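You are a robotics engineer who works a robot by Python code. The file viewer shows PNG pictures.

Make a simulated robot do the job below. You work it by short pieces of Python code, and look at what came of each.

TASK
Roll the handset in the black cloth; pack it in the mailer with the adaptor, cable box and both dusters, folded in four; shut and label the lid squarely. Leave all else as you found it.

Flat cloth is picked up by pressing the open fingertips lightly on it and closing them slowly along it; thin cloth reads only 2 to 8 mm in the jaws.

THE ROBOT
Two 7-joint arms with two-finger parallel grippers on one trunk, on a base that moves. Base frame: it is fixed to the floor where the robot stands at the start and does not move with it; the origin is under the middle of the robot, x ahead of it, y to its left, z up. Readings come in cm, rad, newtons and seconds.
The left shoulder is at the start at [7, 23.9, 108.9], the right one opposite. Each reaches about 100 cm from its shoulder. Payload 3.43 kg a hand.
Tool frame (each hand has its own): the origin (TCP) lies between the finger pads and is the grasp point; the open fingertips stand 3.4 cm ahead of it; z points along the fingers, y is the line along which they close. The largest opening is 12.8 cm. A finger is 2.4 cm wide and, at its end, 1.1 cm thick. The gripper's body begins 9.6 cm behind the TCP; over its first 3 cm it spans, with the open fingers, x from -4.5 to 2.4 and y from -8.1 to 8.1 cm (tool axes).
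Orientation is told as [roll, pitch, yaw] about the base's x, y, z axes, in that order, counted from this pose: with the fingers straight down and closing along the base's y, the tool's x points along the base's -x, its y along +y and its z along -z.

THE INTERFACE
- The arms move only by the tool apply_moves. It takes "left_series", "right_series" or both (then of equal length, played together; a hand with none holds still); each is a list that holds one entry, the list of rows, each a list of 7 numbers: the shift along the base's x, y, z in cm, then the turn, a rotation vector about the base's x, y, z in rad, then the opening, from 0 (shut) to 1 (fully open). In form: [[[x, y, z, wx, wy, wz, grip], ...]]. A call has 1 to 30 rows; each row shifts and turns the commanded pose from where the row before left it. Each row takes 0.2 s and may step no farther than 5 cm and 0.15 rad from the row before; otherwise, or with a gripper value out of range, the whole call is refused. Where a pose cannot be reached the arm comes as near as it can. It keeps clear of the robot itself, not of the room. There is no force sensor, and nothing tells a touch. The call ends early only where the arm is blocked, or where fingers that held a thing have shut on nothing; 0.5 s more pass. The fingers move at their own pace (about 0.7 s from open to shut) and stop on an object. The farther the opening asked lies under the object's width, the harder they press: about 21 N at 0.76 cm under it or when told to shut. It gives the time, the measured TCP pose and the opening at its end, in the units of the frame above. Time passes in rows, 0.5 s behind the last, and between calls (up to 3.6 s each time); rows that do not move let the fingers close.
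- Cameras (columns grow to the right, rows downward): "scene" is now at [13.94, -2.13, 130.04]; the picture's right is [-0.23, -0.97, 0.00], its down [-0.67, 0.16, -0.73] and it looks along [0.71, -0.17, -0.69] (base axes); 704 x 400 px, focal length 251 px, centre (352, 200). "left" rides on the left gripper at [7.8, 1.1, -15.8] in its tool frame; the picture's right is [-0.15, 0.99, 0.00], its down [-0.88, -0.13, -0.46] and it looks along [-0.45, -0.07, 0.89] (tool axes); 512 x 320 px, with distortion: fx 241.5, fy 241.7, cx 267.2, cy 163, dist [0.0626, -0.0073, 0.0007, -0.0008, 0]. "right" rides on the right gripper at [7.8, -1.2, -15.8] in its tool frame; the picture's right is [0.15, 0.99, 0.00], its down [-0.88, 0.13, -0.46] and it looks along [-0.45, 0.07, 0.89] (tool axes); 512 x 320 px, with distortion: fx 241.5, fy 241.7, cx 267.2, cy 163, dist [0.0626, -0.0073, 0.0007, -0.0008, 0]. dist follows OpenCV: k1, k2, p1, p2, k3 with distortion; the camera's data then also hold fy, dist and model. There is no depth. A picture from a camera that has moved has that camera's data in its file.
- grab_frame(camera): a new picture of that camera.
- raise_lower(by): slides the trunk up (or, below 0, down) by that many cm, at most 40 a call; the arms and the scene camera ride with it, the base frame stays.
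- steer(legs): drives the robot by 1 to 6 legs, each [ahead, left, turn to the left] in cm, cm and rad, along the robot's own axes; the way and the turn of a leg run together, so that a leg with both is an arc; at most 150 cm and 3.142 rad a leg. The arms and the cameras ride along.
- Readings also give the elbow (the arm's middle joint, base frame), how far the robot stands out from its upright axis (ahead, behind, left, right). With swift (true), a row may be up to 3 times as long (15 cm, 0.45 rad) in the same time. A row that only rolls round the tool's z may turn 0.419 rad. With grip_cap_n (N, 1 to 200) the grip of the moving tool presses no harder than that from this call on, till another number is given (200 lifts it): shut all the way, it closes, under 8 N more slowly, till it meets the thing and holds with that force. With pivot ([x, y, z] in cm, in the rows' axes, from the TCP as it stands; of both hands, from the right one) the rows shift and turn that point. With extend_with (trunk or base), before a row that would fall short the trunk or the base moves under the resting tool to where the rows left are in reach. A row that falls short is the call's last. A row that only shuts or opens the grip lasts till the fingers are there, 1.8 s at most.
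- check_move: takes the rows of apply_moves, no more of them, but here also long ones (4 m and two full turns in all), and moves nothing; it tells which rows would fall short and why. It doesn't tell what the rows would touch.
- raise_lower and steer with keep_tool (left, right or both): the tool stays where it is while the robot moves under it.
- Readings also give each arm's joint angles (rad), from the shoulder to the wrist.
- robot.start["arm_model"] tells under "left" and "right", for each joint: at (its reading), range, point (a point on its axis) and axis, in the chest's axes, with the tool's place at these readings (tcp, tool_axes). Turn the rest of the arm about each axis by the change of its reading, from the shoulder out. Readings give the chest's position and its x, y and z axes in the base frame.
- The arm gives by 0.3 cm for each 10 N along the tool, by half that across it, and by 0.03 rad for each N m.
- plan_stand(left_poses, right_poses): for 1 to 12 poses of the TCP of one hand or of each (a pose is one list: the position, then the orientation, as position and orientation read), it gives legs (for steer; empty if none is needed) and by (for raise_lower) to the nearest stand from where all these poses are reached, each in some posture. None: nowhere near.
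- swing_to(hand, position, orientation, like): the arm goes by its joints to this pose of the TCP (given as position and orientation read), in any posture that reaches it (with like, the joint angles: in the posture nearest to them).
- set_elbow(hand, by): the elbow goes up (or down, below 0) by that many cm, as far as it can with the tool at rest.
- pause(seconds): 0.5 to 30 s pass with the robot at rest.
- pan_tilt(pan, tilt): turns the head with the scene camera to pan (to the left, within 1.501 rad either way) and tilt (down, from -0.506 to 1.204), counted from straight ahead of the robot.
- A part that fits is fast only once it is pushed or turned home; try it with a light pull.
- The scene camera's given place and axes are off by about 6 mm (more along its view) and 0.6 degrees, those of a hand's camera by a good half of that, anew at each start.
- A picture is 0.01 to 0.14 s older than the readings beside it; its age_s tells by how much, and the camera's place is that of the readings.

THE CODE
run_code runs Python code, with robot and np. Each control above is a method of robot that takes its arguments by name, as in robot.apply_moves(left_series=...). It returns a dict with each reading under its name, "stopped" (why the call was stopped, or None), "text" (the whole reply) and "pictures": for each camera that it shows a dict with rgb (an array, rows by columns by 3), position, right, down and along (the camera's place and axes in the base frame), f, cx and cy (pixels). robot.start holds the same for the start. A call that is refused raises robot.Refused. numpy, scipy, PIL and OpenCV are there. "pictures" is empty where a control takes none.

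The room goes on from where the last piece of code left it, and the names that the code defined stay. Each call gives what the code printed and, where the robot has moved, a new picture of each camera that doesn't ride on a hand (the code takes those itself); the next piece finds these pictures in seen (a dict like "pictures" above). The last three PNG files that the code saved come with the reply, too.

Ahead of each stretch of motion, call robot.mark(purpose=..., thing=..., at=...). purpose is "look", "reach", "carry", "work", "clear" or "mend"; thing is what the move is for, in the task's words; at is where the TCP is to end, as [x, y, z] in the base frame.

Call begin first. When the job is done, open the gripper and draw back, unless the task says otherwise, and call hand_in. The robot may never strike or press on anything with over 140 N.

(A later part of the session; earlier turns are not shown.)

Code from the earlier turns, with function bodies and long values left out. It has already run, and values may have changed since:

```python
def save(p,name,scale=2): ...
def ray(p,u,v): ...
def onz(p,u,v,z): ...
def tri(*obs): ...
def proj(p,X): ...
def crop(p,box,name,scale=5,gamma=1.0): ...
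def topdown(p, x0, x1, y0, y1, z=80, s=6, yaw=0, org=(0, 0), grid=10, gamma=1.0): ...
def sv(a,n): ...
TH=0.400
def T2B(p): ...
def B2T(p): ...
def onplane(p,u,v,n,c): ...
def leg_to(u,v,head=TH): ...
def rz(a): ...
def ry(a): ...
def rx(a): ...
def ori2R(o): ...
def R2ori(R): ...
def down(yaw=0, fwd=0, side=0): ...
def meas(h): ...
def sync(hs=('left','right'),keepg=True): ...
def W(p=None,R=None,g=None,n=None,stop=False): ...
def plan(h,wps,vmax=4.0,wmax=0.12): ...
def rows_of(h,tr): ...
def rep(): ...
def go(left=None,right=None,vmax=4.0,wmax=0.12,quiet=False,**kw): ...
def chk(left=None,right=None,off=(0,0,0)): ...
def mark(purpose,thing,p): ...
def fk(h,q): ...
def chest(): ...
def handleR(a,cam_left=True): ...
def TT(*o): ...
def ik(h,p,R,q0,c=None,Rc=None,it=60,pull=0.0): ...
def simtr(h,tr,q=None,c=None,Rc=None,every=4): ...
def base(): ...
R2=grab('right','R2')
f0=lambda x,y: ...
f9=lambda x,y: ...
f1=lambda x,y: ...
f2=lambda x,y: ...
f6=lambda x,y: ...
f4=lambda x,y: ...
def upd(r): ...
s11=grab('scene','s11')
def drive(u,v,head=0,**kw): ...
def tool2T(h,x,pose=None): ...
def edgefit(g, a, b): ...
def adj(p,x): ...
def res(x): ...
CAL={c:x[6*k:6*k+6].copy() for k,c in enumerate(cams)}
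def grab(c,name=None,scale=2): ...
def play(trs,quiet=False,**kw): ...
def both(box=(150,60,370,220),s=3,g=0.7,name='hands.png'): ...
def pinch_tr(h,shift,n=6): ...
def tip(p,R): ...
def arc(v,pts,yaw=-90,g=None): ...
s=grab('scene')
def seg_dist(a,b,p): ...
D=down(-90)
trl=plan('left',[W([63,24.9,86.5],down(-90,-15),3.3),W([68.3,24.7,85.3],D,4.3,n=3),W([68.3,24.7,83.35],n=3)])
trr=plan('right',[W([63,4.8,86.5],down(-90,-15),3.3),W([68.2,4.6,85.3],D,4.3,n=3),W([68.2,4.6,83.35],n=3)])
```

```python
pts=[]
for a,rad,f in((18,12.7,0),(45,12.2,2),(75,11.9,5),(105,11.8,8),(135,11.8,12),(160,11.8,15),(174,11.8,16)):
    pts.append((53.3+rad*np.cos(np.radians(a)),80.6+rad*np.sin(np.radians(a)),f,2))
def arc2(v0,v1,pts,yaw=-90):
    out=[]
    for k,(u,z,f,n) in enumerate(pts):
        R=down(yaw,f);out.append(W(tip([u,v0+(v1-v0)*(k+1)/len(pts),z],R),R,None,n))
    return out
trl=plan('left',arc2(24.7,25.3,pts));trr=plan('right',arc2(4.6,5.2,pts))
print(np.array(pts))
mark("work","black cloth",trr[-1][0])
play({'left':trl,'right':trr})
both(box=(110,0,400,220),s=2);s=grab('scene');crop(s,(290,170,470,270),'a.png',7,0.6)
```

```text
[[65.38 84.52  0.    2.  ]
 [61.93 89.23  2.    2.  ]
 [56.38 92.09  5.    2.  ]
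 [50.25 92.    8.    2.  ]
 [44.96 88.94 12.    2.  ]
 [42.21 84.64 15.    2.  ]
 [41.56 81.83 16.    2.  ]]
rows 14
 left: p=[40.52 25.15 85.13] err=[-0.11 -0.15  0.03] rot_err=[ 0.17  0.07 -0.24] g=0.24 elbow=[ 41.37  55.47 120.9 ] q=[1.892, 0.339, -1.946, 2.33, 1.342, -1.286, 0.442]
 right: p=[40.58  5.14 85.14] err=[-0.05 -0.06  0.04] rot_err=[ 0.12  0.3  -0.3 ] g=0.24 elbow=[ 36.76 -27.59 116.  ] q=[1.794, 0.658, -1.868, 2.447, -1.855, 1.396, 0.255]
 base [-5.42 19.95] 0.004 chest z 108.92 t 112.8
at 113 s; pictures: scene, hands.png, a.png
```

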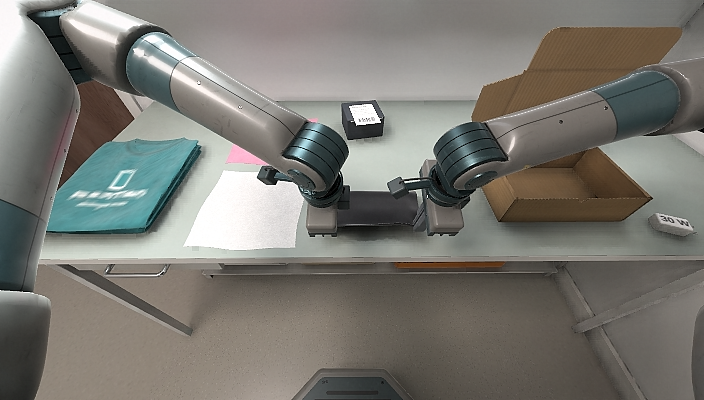

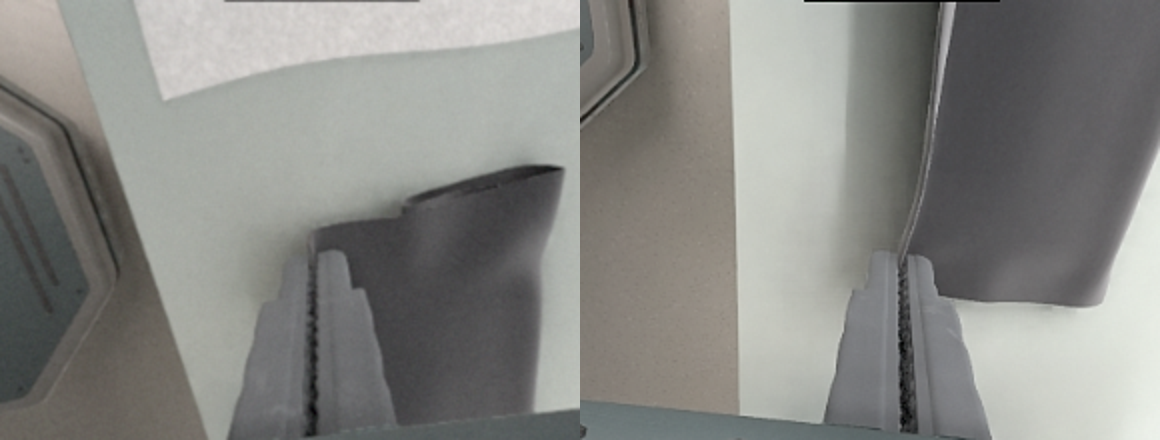

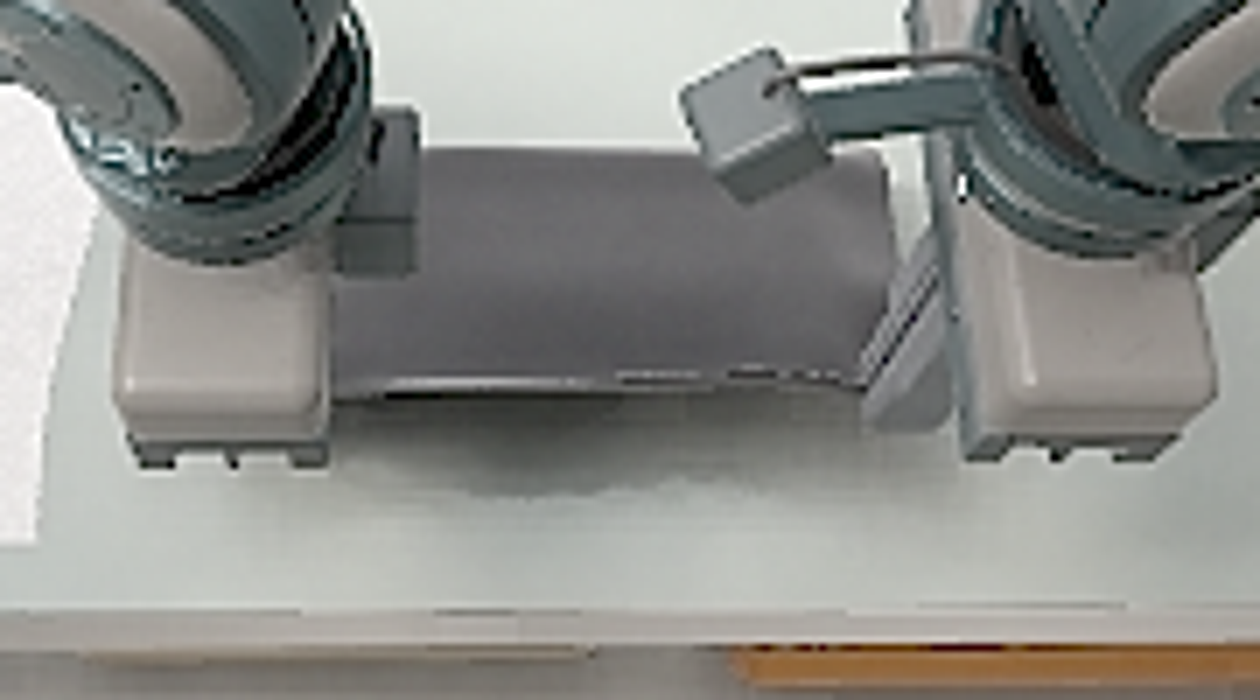

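```python
Ra=down(-90,15);Rb_=down(-90,5)
mark("clear","black cloth",[38,8,90])
def rel(v): return [W(tip([41.5,v,81.3],Ra),Ra,2.2,n=2,stop=True),W(tip([37.3,v,81.1],Rb_),Rb_,n=4)]
go(left=rel(25.3)+[W([39,30,88],D,3,n=2),W([42,40,93],D,4.3,n=3)],right=rel(5.2)+[W([39,7,87.5],D,4,n=2),W([46,13,92],D,8,n=3)])
R13=grab('right','R13');s=grab('scene');crop(s,(290,170,470,270),'a.png',7,0.6)
sv(np.hstack([topdown(R13,34,60,0,30,z=81,s=20,yaw=TH,grid=2,gamma=0.7),topdown(grab('left'),34,60,0,30,z=81,s=20,yaw=TH,grid=2,gamma=0.7)]),'b.png')
```

```text
rows 11
 left: p=[41.94 39.98 92.96] err=[-0.06 -0.02 -0.04] rot_err=[-0.23 -0.11 -0.3 ] g=4.28 elbow=[ 31.66  72.06 121.8 ] q=[2.007, 0.78, -1.876, 2.218, 1.817, -1.393, -0.206]
 right: p=[45.96 13.05 91.95] err=[-0.04  0.05 -0.05] rot_err=[ 0.    0.   -0.13] g=7.98 elbow=[ 39.82 -20.09 120.1 ] q=[1.869, 0.463, -1.752, 2.0, -1.347, 1.419, -0.072]
 base [-5.42 19.94] 0.004 chest z 108.92 t 115.8
at 116 s; pictures: scene, R13.png, a.png, b.png
```

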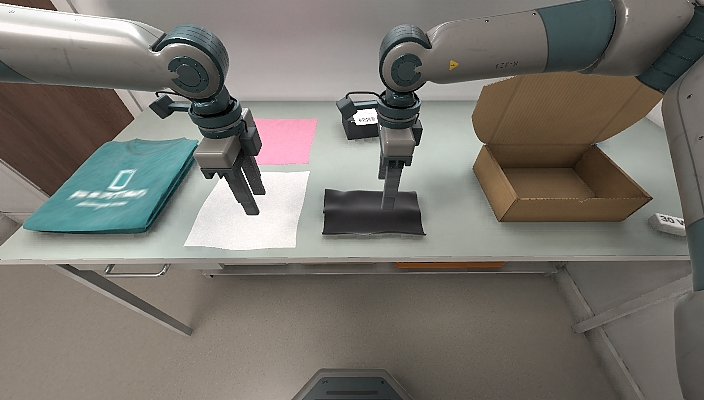

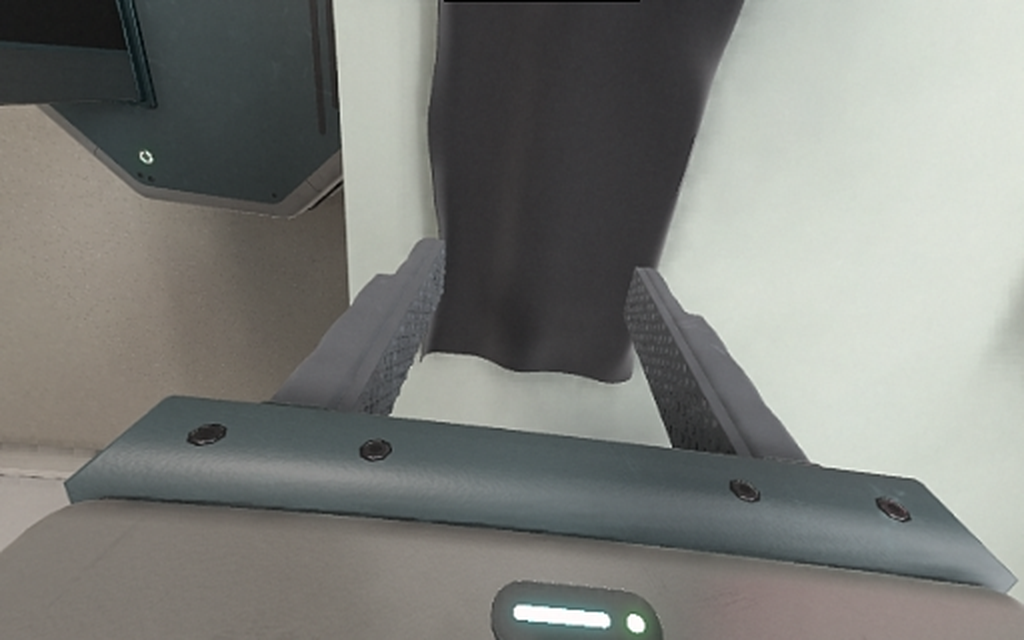

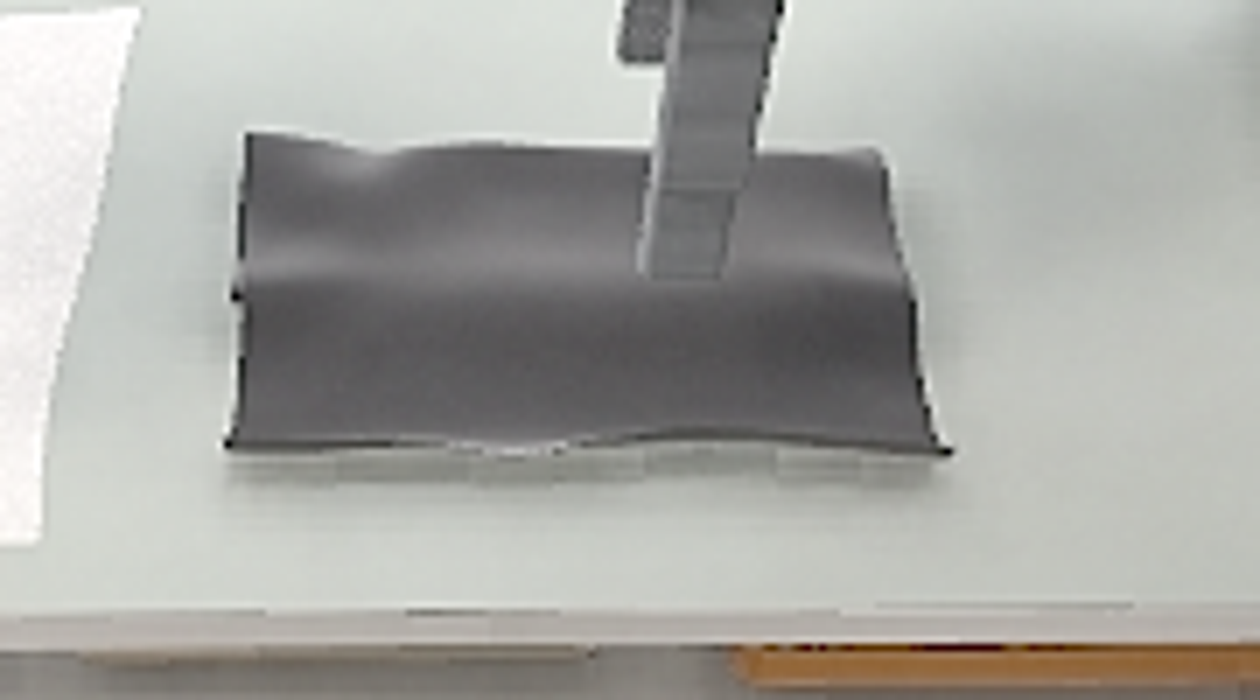

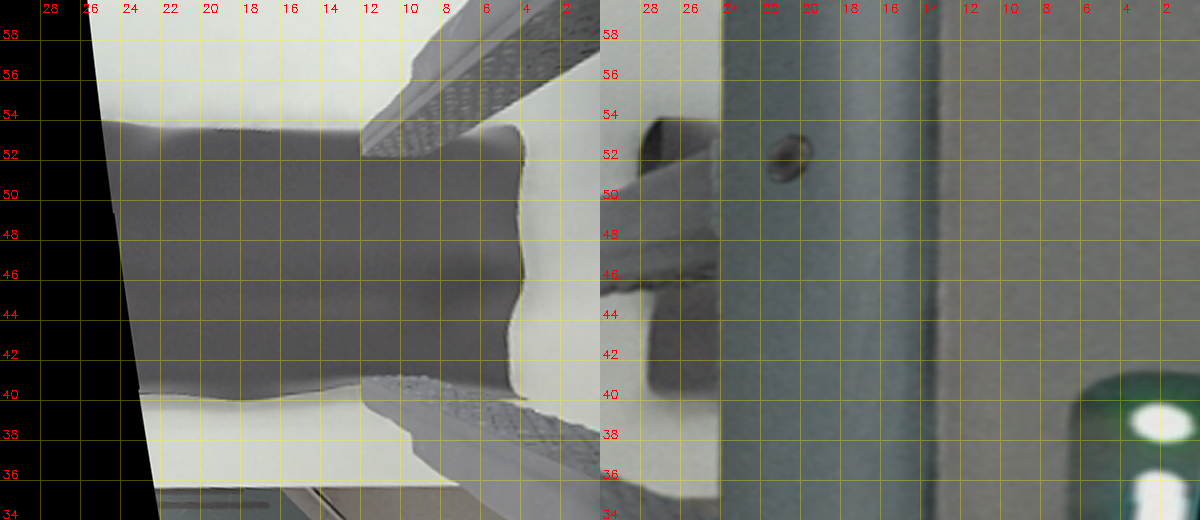

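```python
mark("reach","handset rolled in the black cloth",[49.65,15,83.6])
go(right=[W([49.5,15,86.5],D,10.6,n=3),W([49.65,15,83.6],n=3)],quiet=True)
R14=grab('right','R14')
go(right=[W(g=7.6,n=4),W(g=0,n=1),W(n=1)])
R15=grab('right','R15')
```

```text
rows 6
 left: p=[41.91 40.05 92.98] err=[-0.09  0.05 -0.02] rot_err=[-0.17 -0.11 -0.24] g=4.28 elbow=[ 31.66  72.06 121.8 ] q=[2.005, 0.78, -1.878, 2.218, 1.817, -1.393, -0.206]
 right: p=[49.45 15.05 83.82] err=[-0.2   0.05  0.22] rot_err=[ 0.11  0.8  -0.01] g=7.48 elbow=[ 42.06 -17.35 114.5 ] q=[1.726, 0.394, -1.812, 1.868, -1.473, 1.356, -0.127]
 base [-5.42 19.95] 0.004 chest z 108.92 t 119.8
at 120 s; pictures: scene, R14.png, R15.png
```

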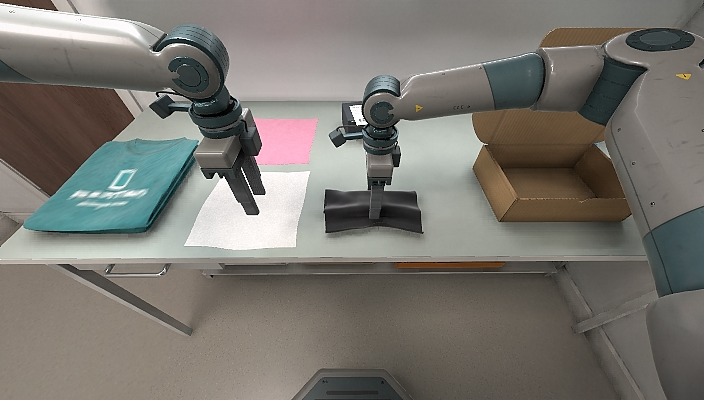

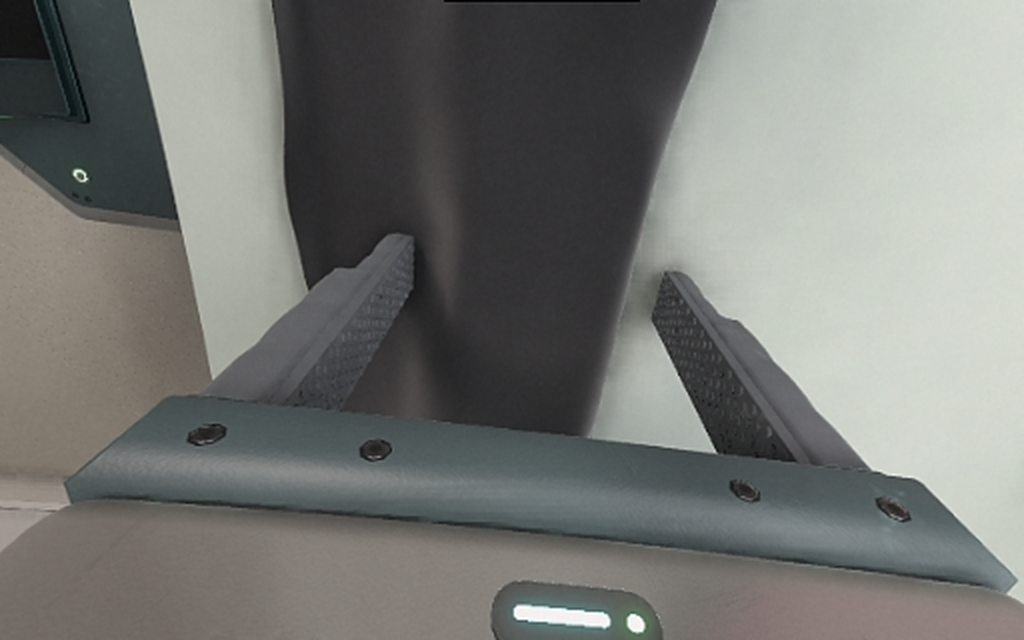

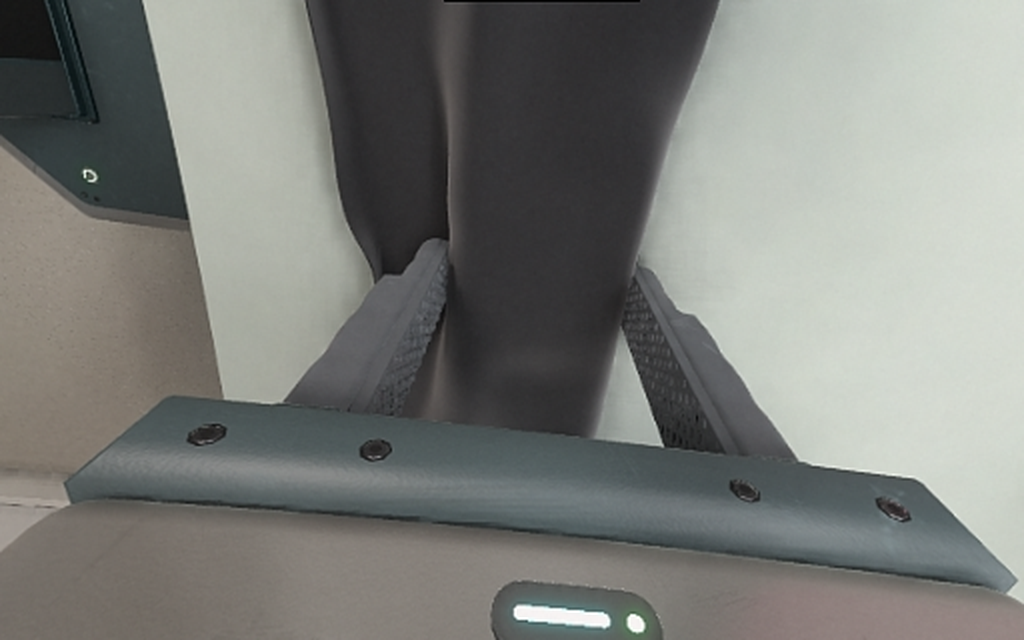

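```python
mark("carry","handset rolled in the black cloth",[50,14,90])
go(right=[W([49.65,15,85.2],n=3),W([50,14.5,90],n=3)])
R16=grab('right','R16');L8=grab('left','L8');s=grab('scene');crop(s,(290,150,470,270),'a.png',7,0.6)
```

```text
rows 6
 left: p=[41.96 40.03 92.97] err=[-0.04  0.03 -0.03] rot_err=[-0.17 -0.11 -0.24] g=4.28 elbow=[ 31.66  72.06 121.9 ] q=[2.007, 0.78, -1.878, 2.22, 1.817, -1.393, -0.204]
 right: p=[49.98 14.51 90.  ] err=[-0.02  0.01  0.  ] rot_err=[ 0.11 -0.   -0.01] g=7.42 elbow=[ 41.12 -18.04 118.3 ] q=[1.819, 0.414, -1.763, 1.864, -1.382, 1.417, -0.155]
 base [-5.42 19.95] 0.004 chest z 108.94 t 121.8
at 122 s; pictures: scene, R16.png, L8.png, a.png
```

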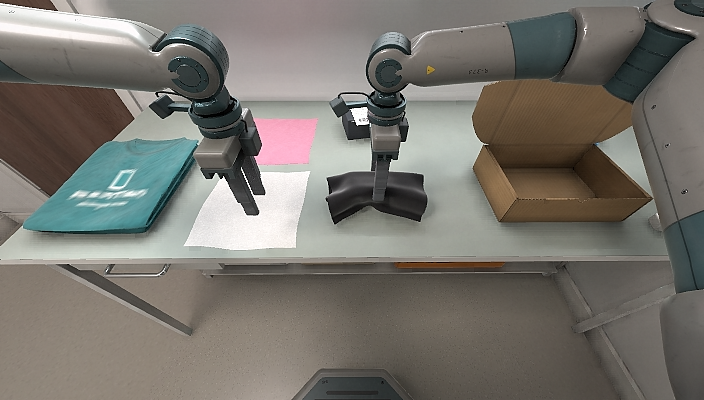

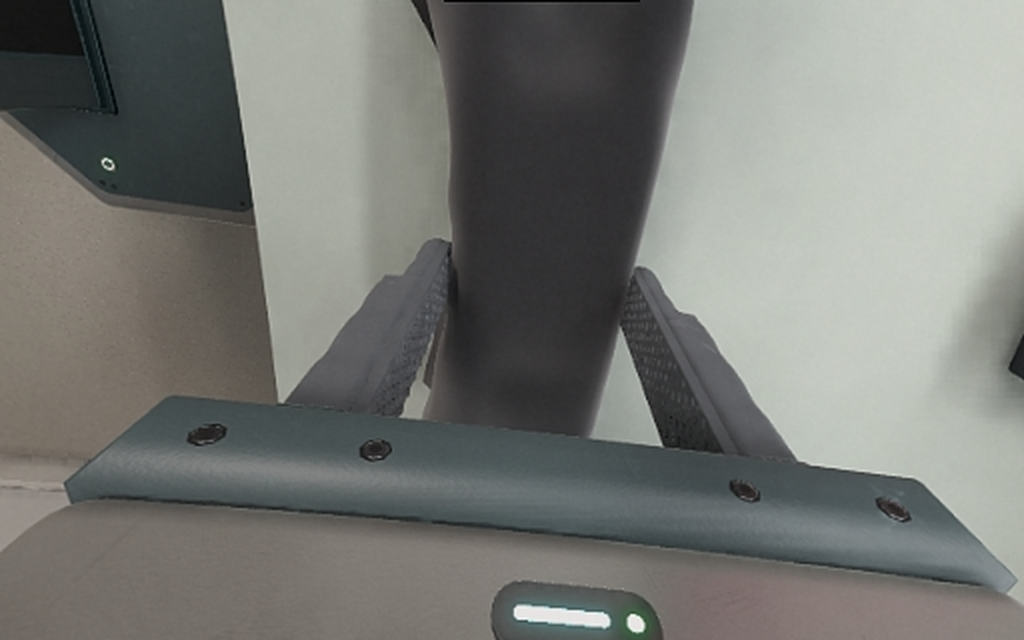

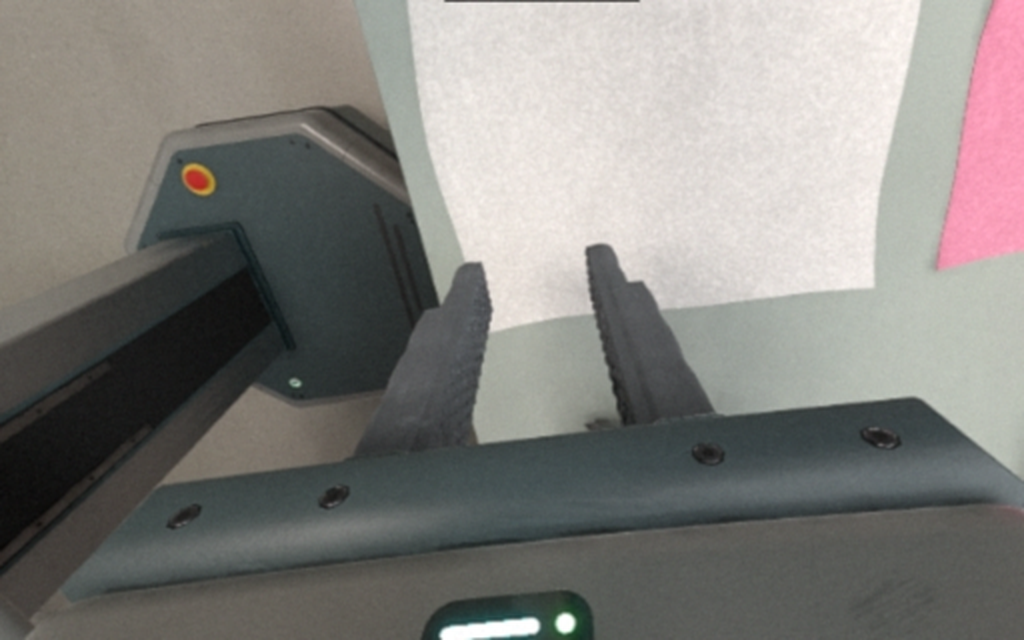

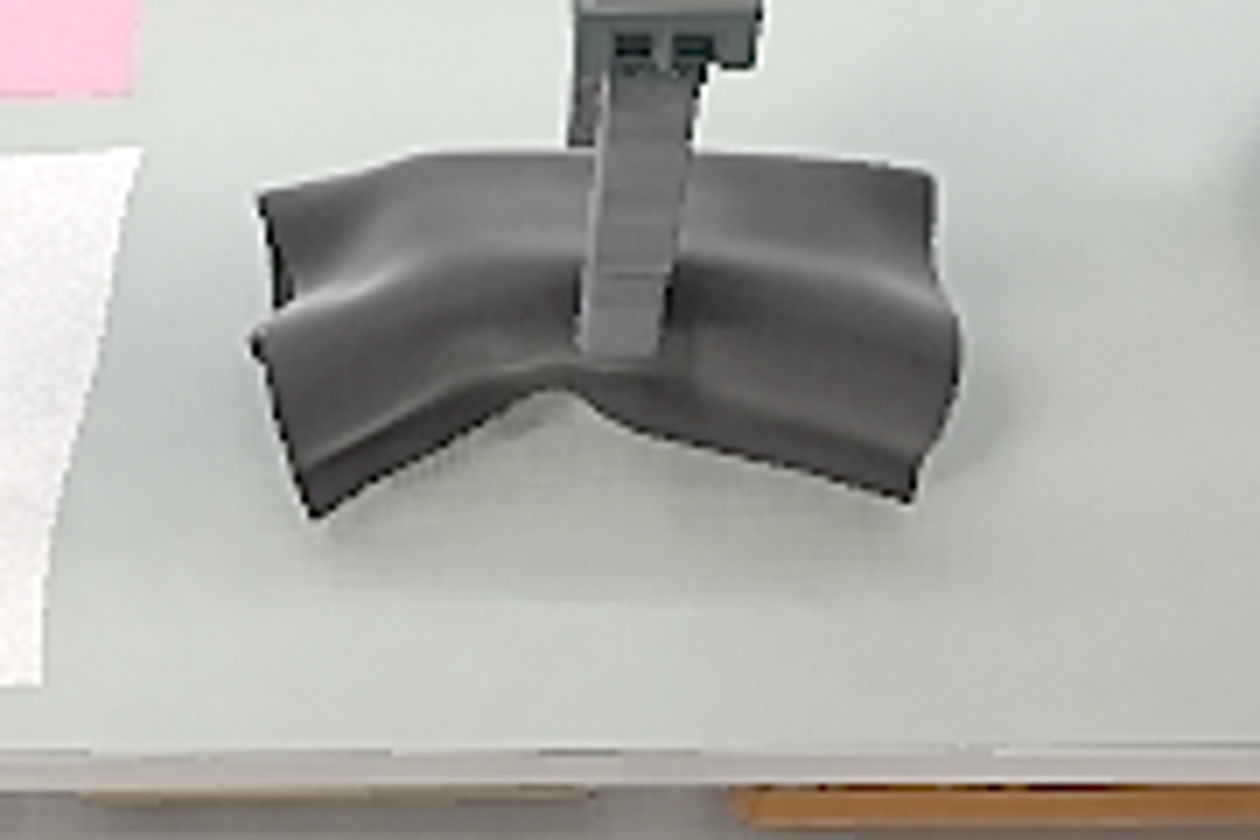

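```python
def nearW(u,v,z,f,n):
    R=down(-90,f); C=np.array([u,v,z])+3.72*R[:,1]; return W(tip(C,R),R,None,n)
print(D[:,1])
mark("work","handset rolled in the black cloth",[48.5,14.5,83.8])
go(right=[nearW(53.5,14.5,85.8,40,6),nearW(51,14.5,82.6,42,3),nearW(46.5,14.5,81.3,42,4)])
R16=grab('right','R16');s=grab('scene');crop(s,(290,150,470,270),'a.png',7,0.6)
```

```text
[1. 0. 0.]
rows 14
 left: p=[41.96 40.04 92.97] err=[-0.04  0.04 -0.03] rot_err=[-0.17 -0.11 -0.24] g=4.28 elbow=[ 31.66  72.06 121.8 ] q=[2.007, 0.78, -1.876, 2.218, 1.817, -1.393, -0.206]
 right: p=[46.94 14.5  86.28] err=[-0.05  0.   -0.04] rot_err=[ 0.23  0.17 -0.13] g=7.4 elbow=[ 42.48 -14.81 116.3 ] q=[1.778, 0.33, -1.963, 2.405, -2.313, 1.599, 0.599]
 base [-5.42 19.95] 0.004 chest z 108.91 t 125.6
at 126 s; pictures: scene, R16.png, a.png
```

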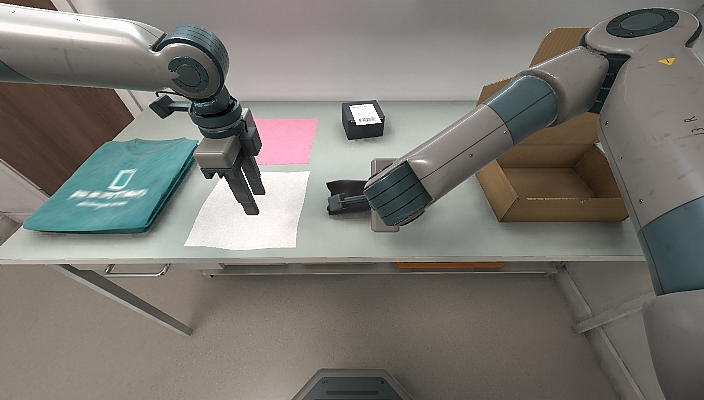

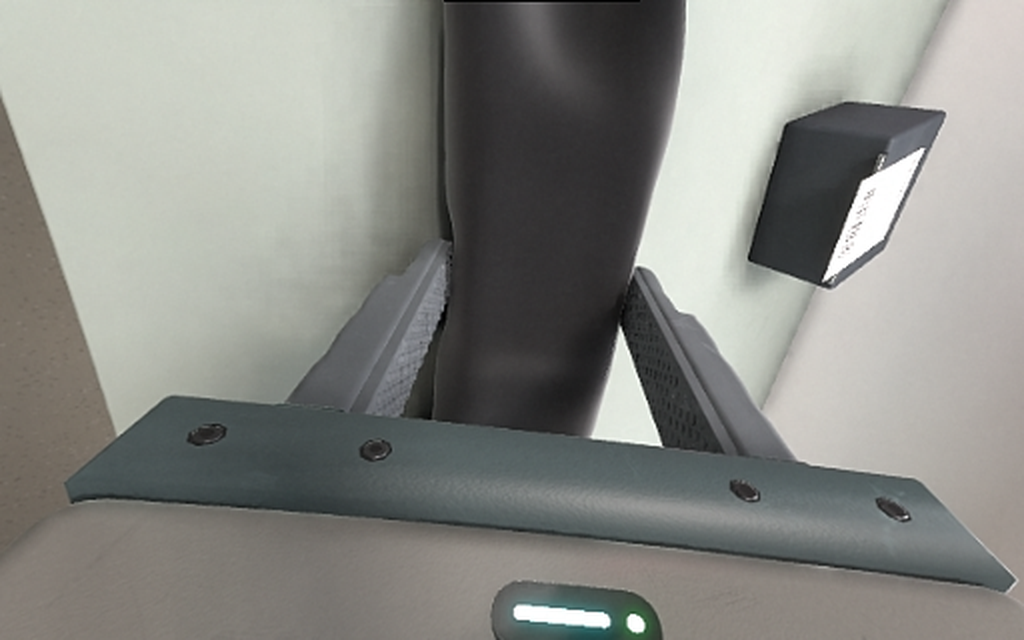

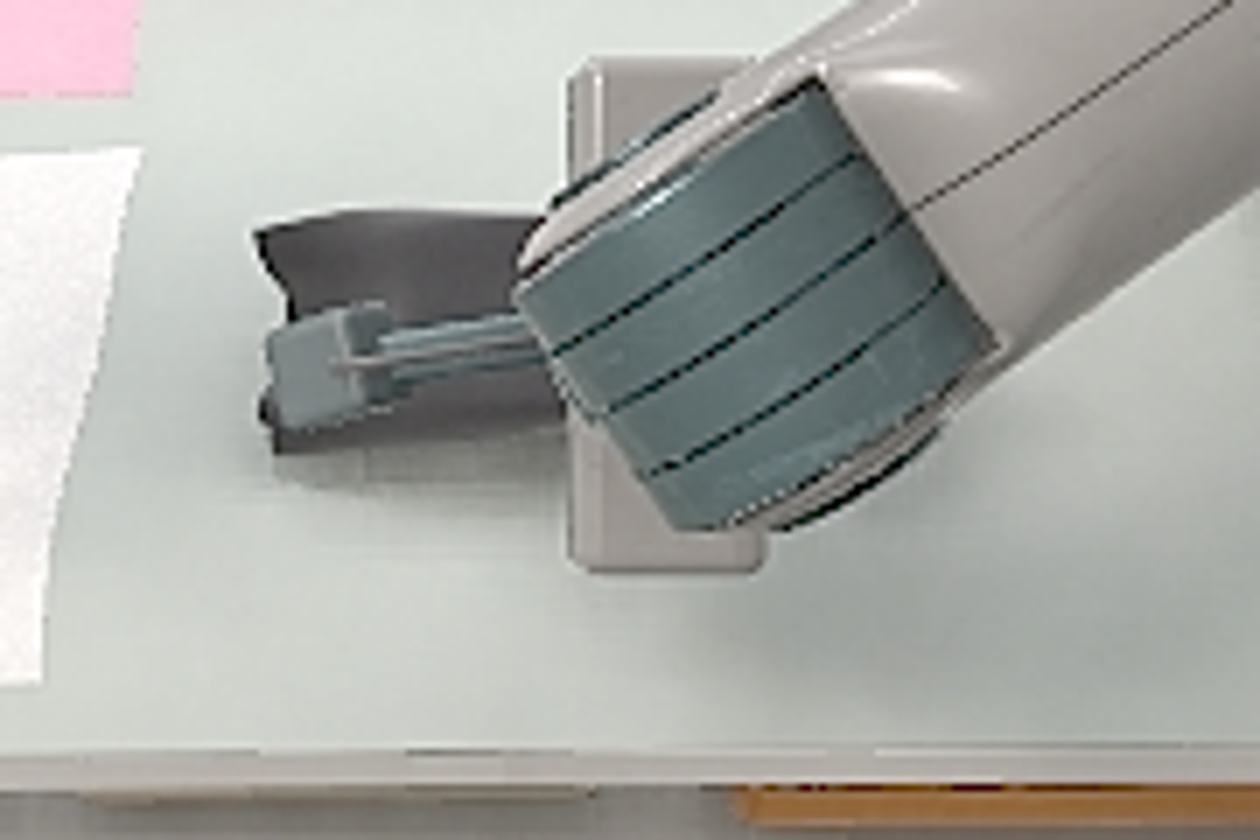

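```python
go(right=[nearW(44.8,14.5,81.1,24,3),nearW(43,14.5,80.8,8,3),nearW(42.3,14.5,80.4,0,3)])
R17=grab('right','R17');s=grab('scene');crop(s,(290,150,470,270),'a.png',7,0.6);L8=grab('left','L8')
```

```text
rows 9
 left: p=[41.96 40.05 92.95] err=[-0.04  0.05 -0.05] rot_err=[-0.17 -0.11 -0.24] g=4.28 elbow=[ 31.66  72.06 121.8 ] q=[2.007, 0.78, -1.876, 2.22, 1.817, -1.393, -0.204]
 right: p=[46.17 14.58 84.11] err=[0.15 0.08 0.31] rot_err=[ 0.11 -0.11 -0.24] g=7.44 elbow=[ 41.58 -18.23 115.4 ] q=[1.752, 0.417, -1.824, 1.993, -1.497, 1.339, -0.019]
 base [-5.41 19.94] 0.004 chest z 108.89 t 127.9
at 128 s; pictures: scene, R17.png, a.png, L8.png
```

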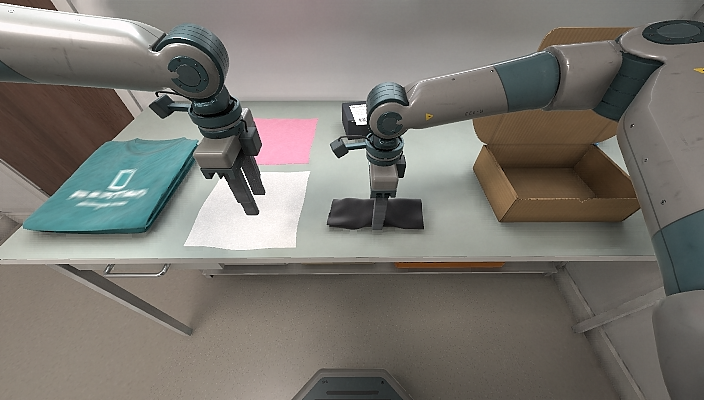

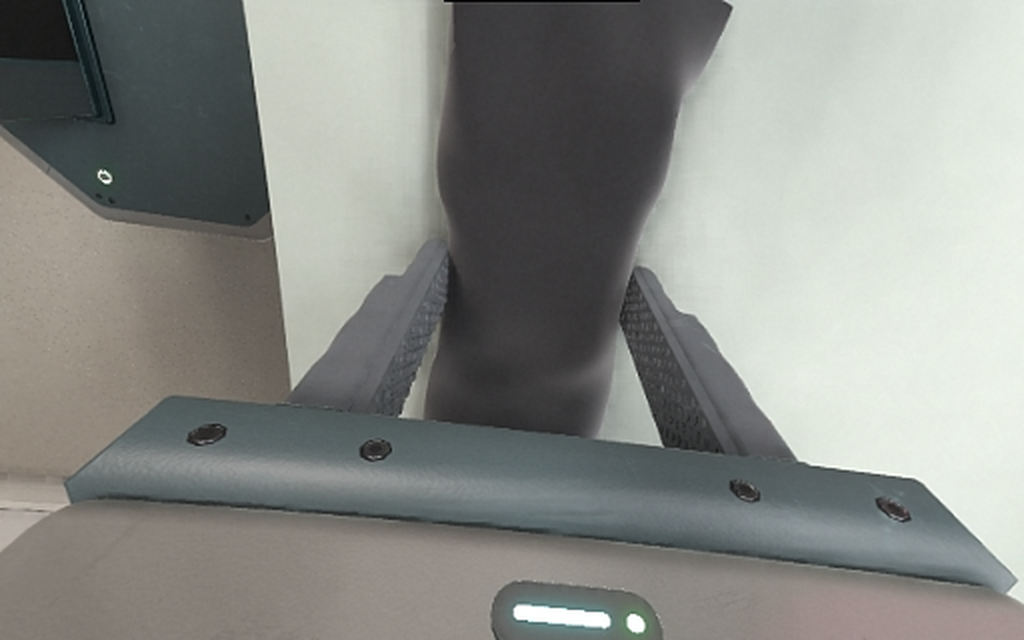

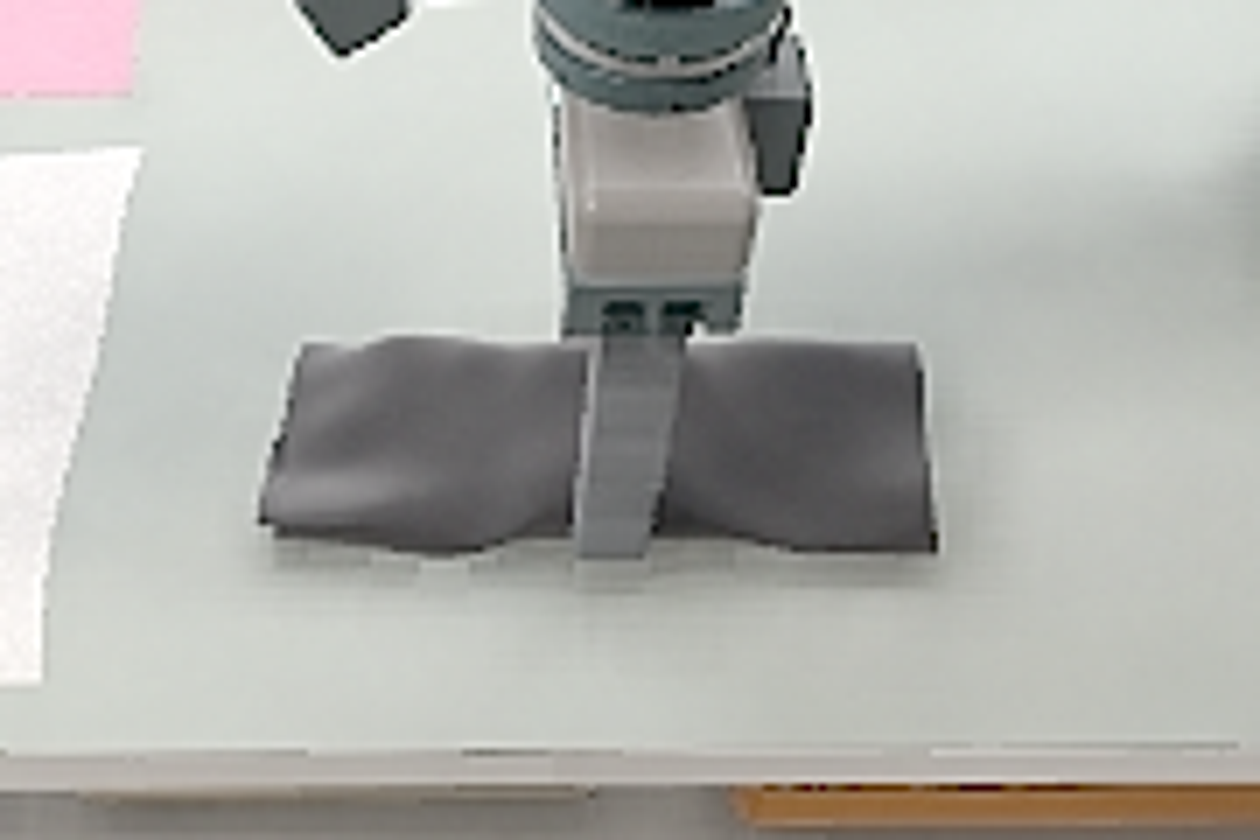

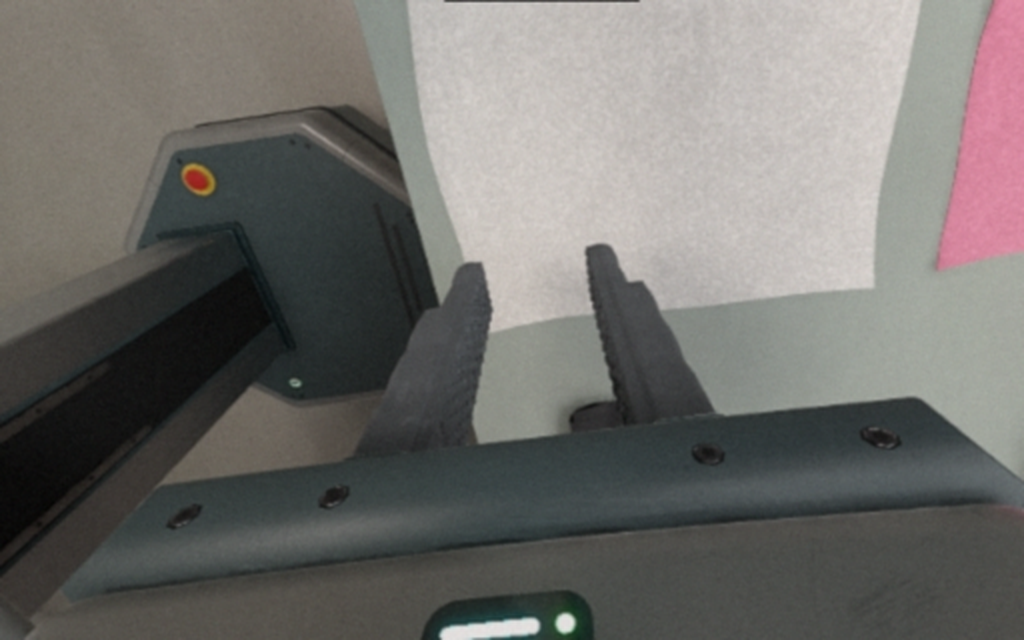

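```python
print([B2T(onz(s,x/2,y/2,z)) for x,y,z in((997,443,80),(1243,442,80),(1031,397,88.4),(1305,396,88.4),(1008,335,80.3),(1145,335,80.3))])
trr=plan('right',[W([46.3,14.3,88],n=2),W([48,6,96.5]),W([51,-14,98.5],down(-90,10)),nearW(52.5,-29.5,92.5,22,5),nearW(54.2,-30.6,86.5,25,4)])
simtr('right',trr,every=4)
mark("carry","handset rolled in the black cloth",[52,-30.6,84.4])
play({'right':trr})
R18=grab('right','R18');s=grab('scene');crop(s,(440,110,680,250),'a.png',5,0.6)
```

```text
[array([ 44.29, -15.23,  80.  ]), array([ 44.4 , -45.16,  80.  ]), array([ 44.24, -15.19,  88.4 ]), array([ 44.36, -45.09,  88.4 ]), array([ 63.58, -24.23,  80.3 ]), array([ 63.57, -44.27,  80.3 ])]
0 [46.13 14.43 85.61] [ 1.77  0.42 -1.81  1.98 -1.47  1.35 -0.04] 0.0 0.0 el [ 41.46 -18.34 116.12] wr [ 46.13  14.43 109.2 ]
4 [47.51  8.68 95.23] [ 1.91  0.56 -1.73  1.97 -1.3   1.48 -0.2 ] 0.0 0.0 el [ 37.79 -23.63 121.03] wr [ 47.52   8.68 118.82]
8 [49.39 -3.48 97.95] [ 1.96  0.82 -1.74  1.99 -1.34  1.55 -0.43] 0.0 0.0 el [ 31.12 -32.8  120.42] wr [ 47.95  -3.48 121.5 ]
12 [ 51.69 -17.59  98.43] [ 1.98  1.11 -1.75  1.96 -1.49  1.53 -0.73] 0.0 0.0 el [ 22.17 -40.52 117.18] wr [ 46.65 -17.59 121.48]
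16 [ 54.68 -29.5   97.05] [ 1.94  1.29 -1.75  1.84 -1.63  1.38 -1.02] 0.0 0.0 el [ 15.71 -43.97 113.79] wr [ 45.84 -29.5  118.92]
20 [ 56.13 -30.6   91.15] [ 1.84  1.32 -1.8   1.84 -1.72  1.2  -1.02] 0.0 0.0 el [ 15.25 -44.3  111.97] wr [ 46.17 -30.6  112.54]
rows 21
 left: p=[41.95 39.87 93.  ] err=[-0.05 -0.13  0.  ] rot_err=[-0.11 -0.11 -0.24] g=4.28 elbow=[ 31.75  72.02 121.8 ] q=[2.005, 0.78, -1.878, 2.218, 1.817, -1.393, -0.206]
 right: p=[ 56.08 -30.73  91.03] err=[-0.06 -0.13 -0.12] rot_err=[ 0.17 -0.1  -0.01] g=7.4 elbow=[ 14.9  -44.62 111.6 ] q=[1.813, 1.326, -1.765, 1.854, -1.731, 1.215, -1.011]
 base [-5.42 19.95] 0.004 chest z 108.95 t 133.2
at 133 s; pictures: scene, R18.png, a.png
```

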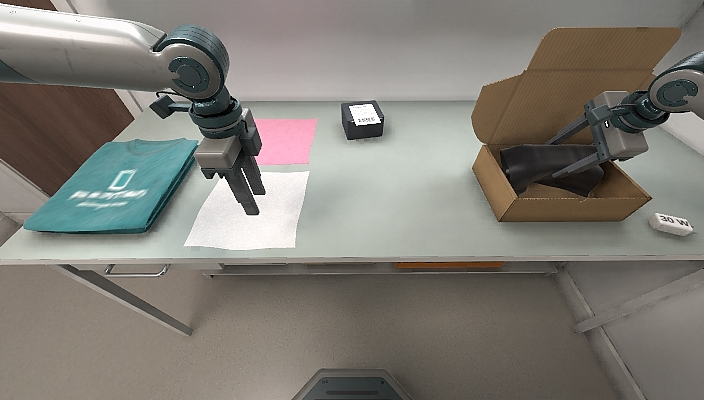

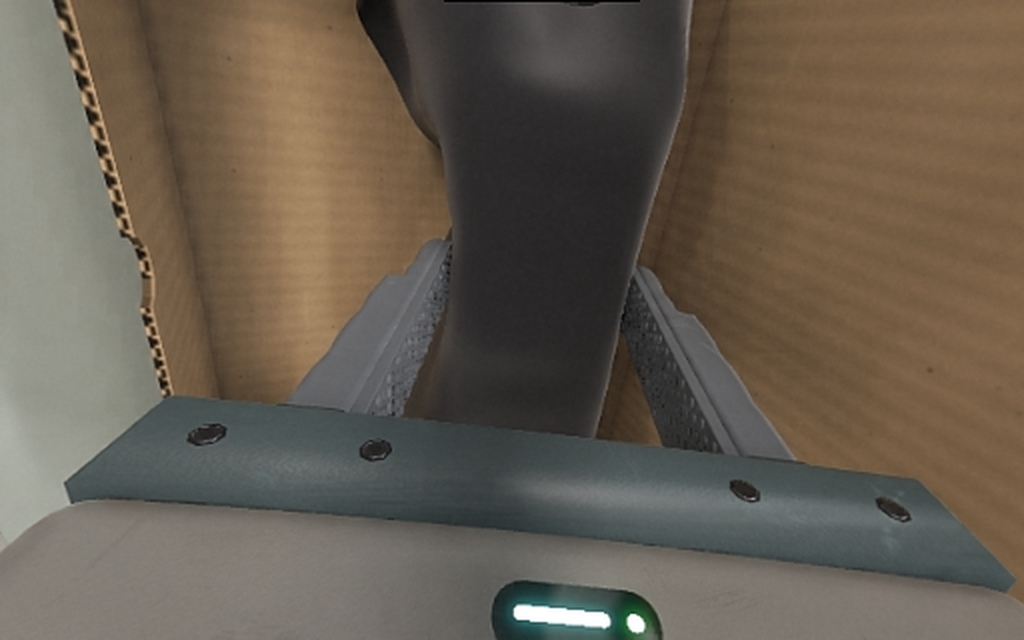

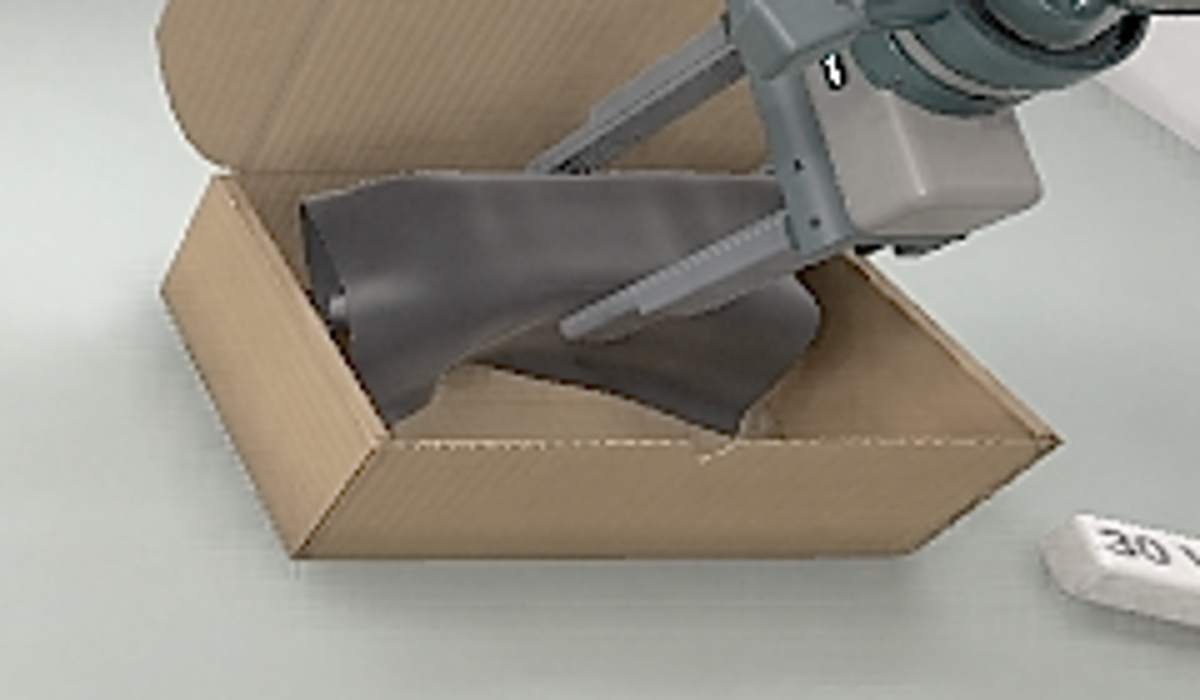

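```python
go(right=[nearW(54.2,-30.6,85.0,25,2),nearW(52.6,-30.6,83.0,24,3),nearW(50.6,-30.6,81.8,19,3),nearW(49.1,-30.6,81.35,9,3),nearW(48.2,-30.6,81.0,1,3)])
R18=grab('right','R18');s=grab('scene');crop(s,(440,110,680,250),'a.png',5,0.6)
```

```text
rows 14
 left: p=[41.93 39.89 93.01] err=[-0.07 -0.11  0.01] rot_err=[-0.11 -0.11 -0.24] g=4.28 elbow=[ 31.75  72.02 121.8 ] q=[2.005, 0.78, -1.878, 2.218, 1.817, -1.393, -0.206]
 right: p=[ 51.85 -30.56  84.55] err=[-0.01  0.04  0.09] rot_err=[-0.11 -0.32 -0.13] g=7.44 elbow=[ 19.62 -42.71 111.7 ] q=[1.772, 1.208, -1.854, 1.693, -1.525, 1.447, -1.096]
 base [-5.42 19.95] 0.004 chest z 108.92 t 136.8
at 137 s; pictures: scene, R18.png, a.png
```

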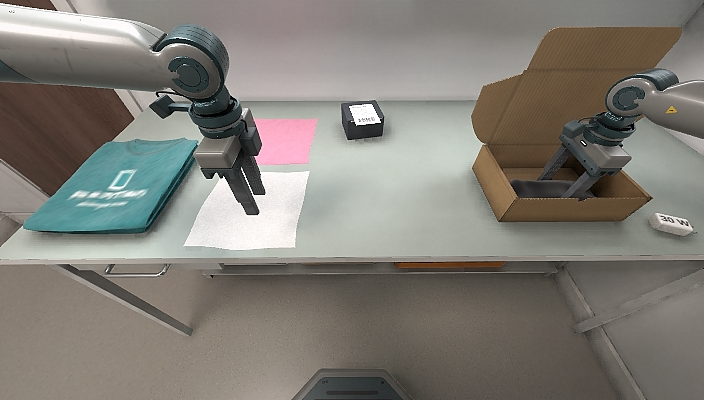

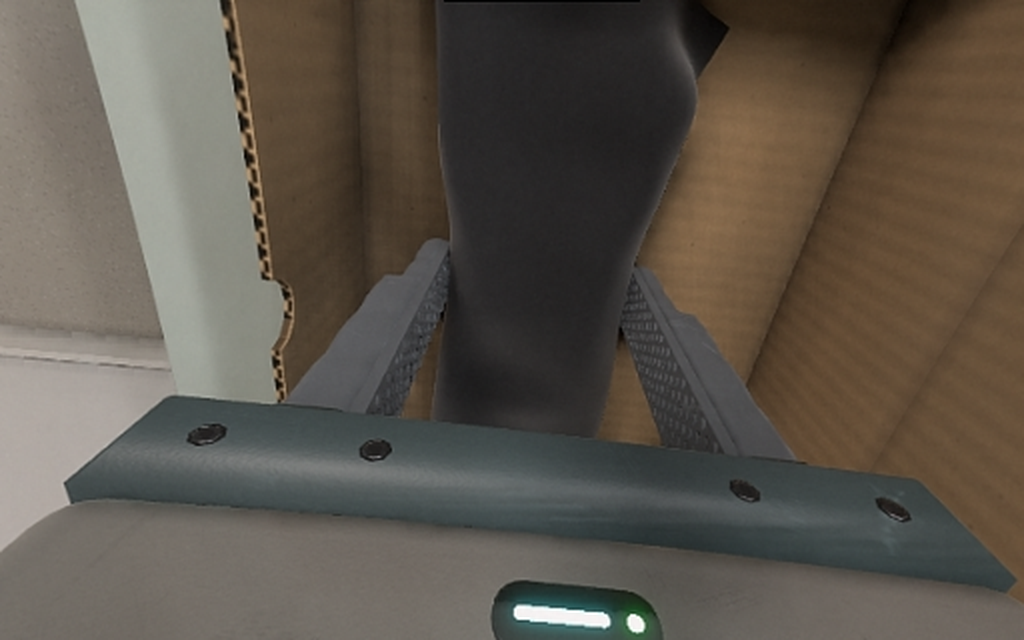

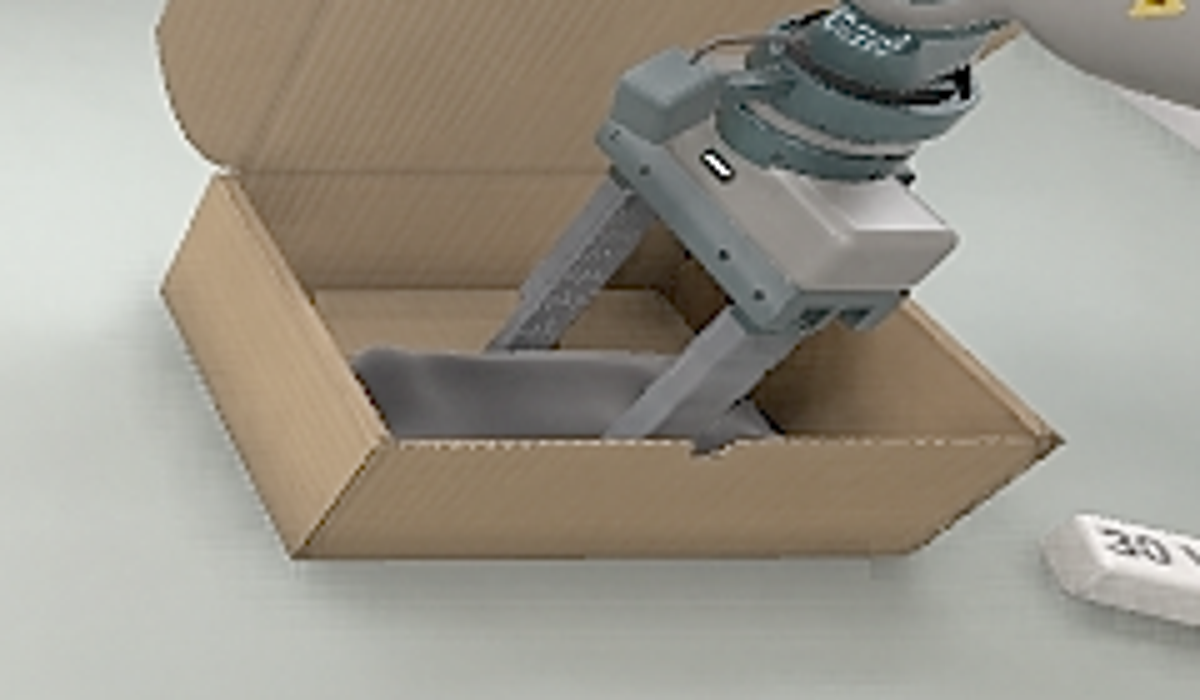

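```python
mark("clear","handset rolled in the black cloth",[51,-31,95])
go(right=[W(g=8.5,n=2,stop=True),W([51.9,-30.6,89],D,n=3),W([51,-31.5,95.5],n=3)])
R19=grab('right','R19')
R2c=adj(R2,CAL['right']);s11c=adj(s11,CAL['scene'])
crop(R2,(90,0,190,70),'a.png',10);crop(s11,(485,250,545,290),'b.png',16)
```

```text
rows 8
 left: p=[41.96 39.89 92.99] err=[-0.04 -0.11 -0.01] rot_err=[-0.11 -0.11 -0.24] g=4.28 elbow=[ 31.75  72.02 121.8 ] q=[2.005, 0.78, -1.878, 2.217, 1.817, -1.393, -0.206]
 right: p=[ 51.03 -31.55  95.51] err=[ 0.03 -0.05  0.01] rot_err=[ 0.23 -0.23 -0.01] g=8.54 elbow=[ 18.99 -42.66 114.9 ] q=[1.937, 1.206, -1.784, 1.648, -1.431, 1.684, -1.134]
 base [-5.42 19.95] 0.004 chest z 108.95 t 139.5
at 139 s; pictures: scene, R19.png, a.png, b.png
```

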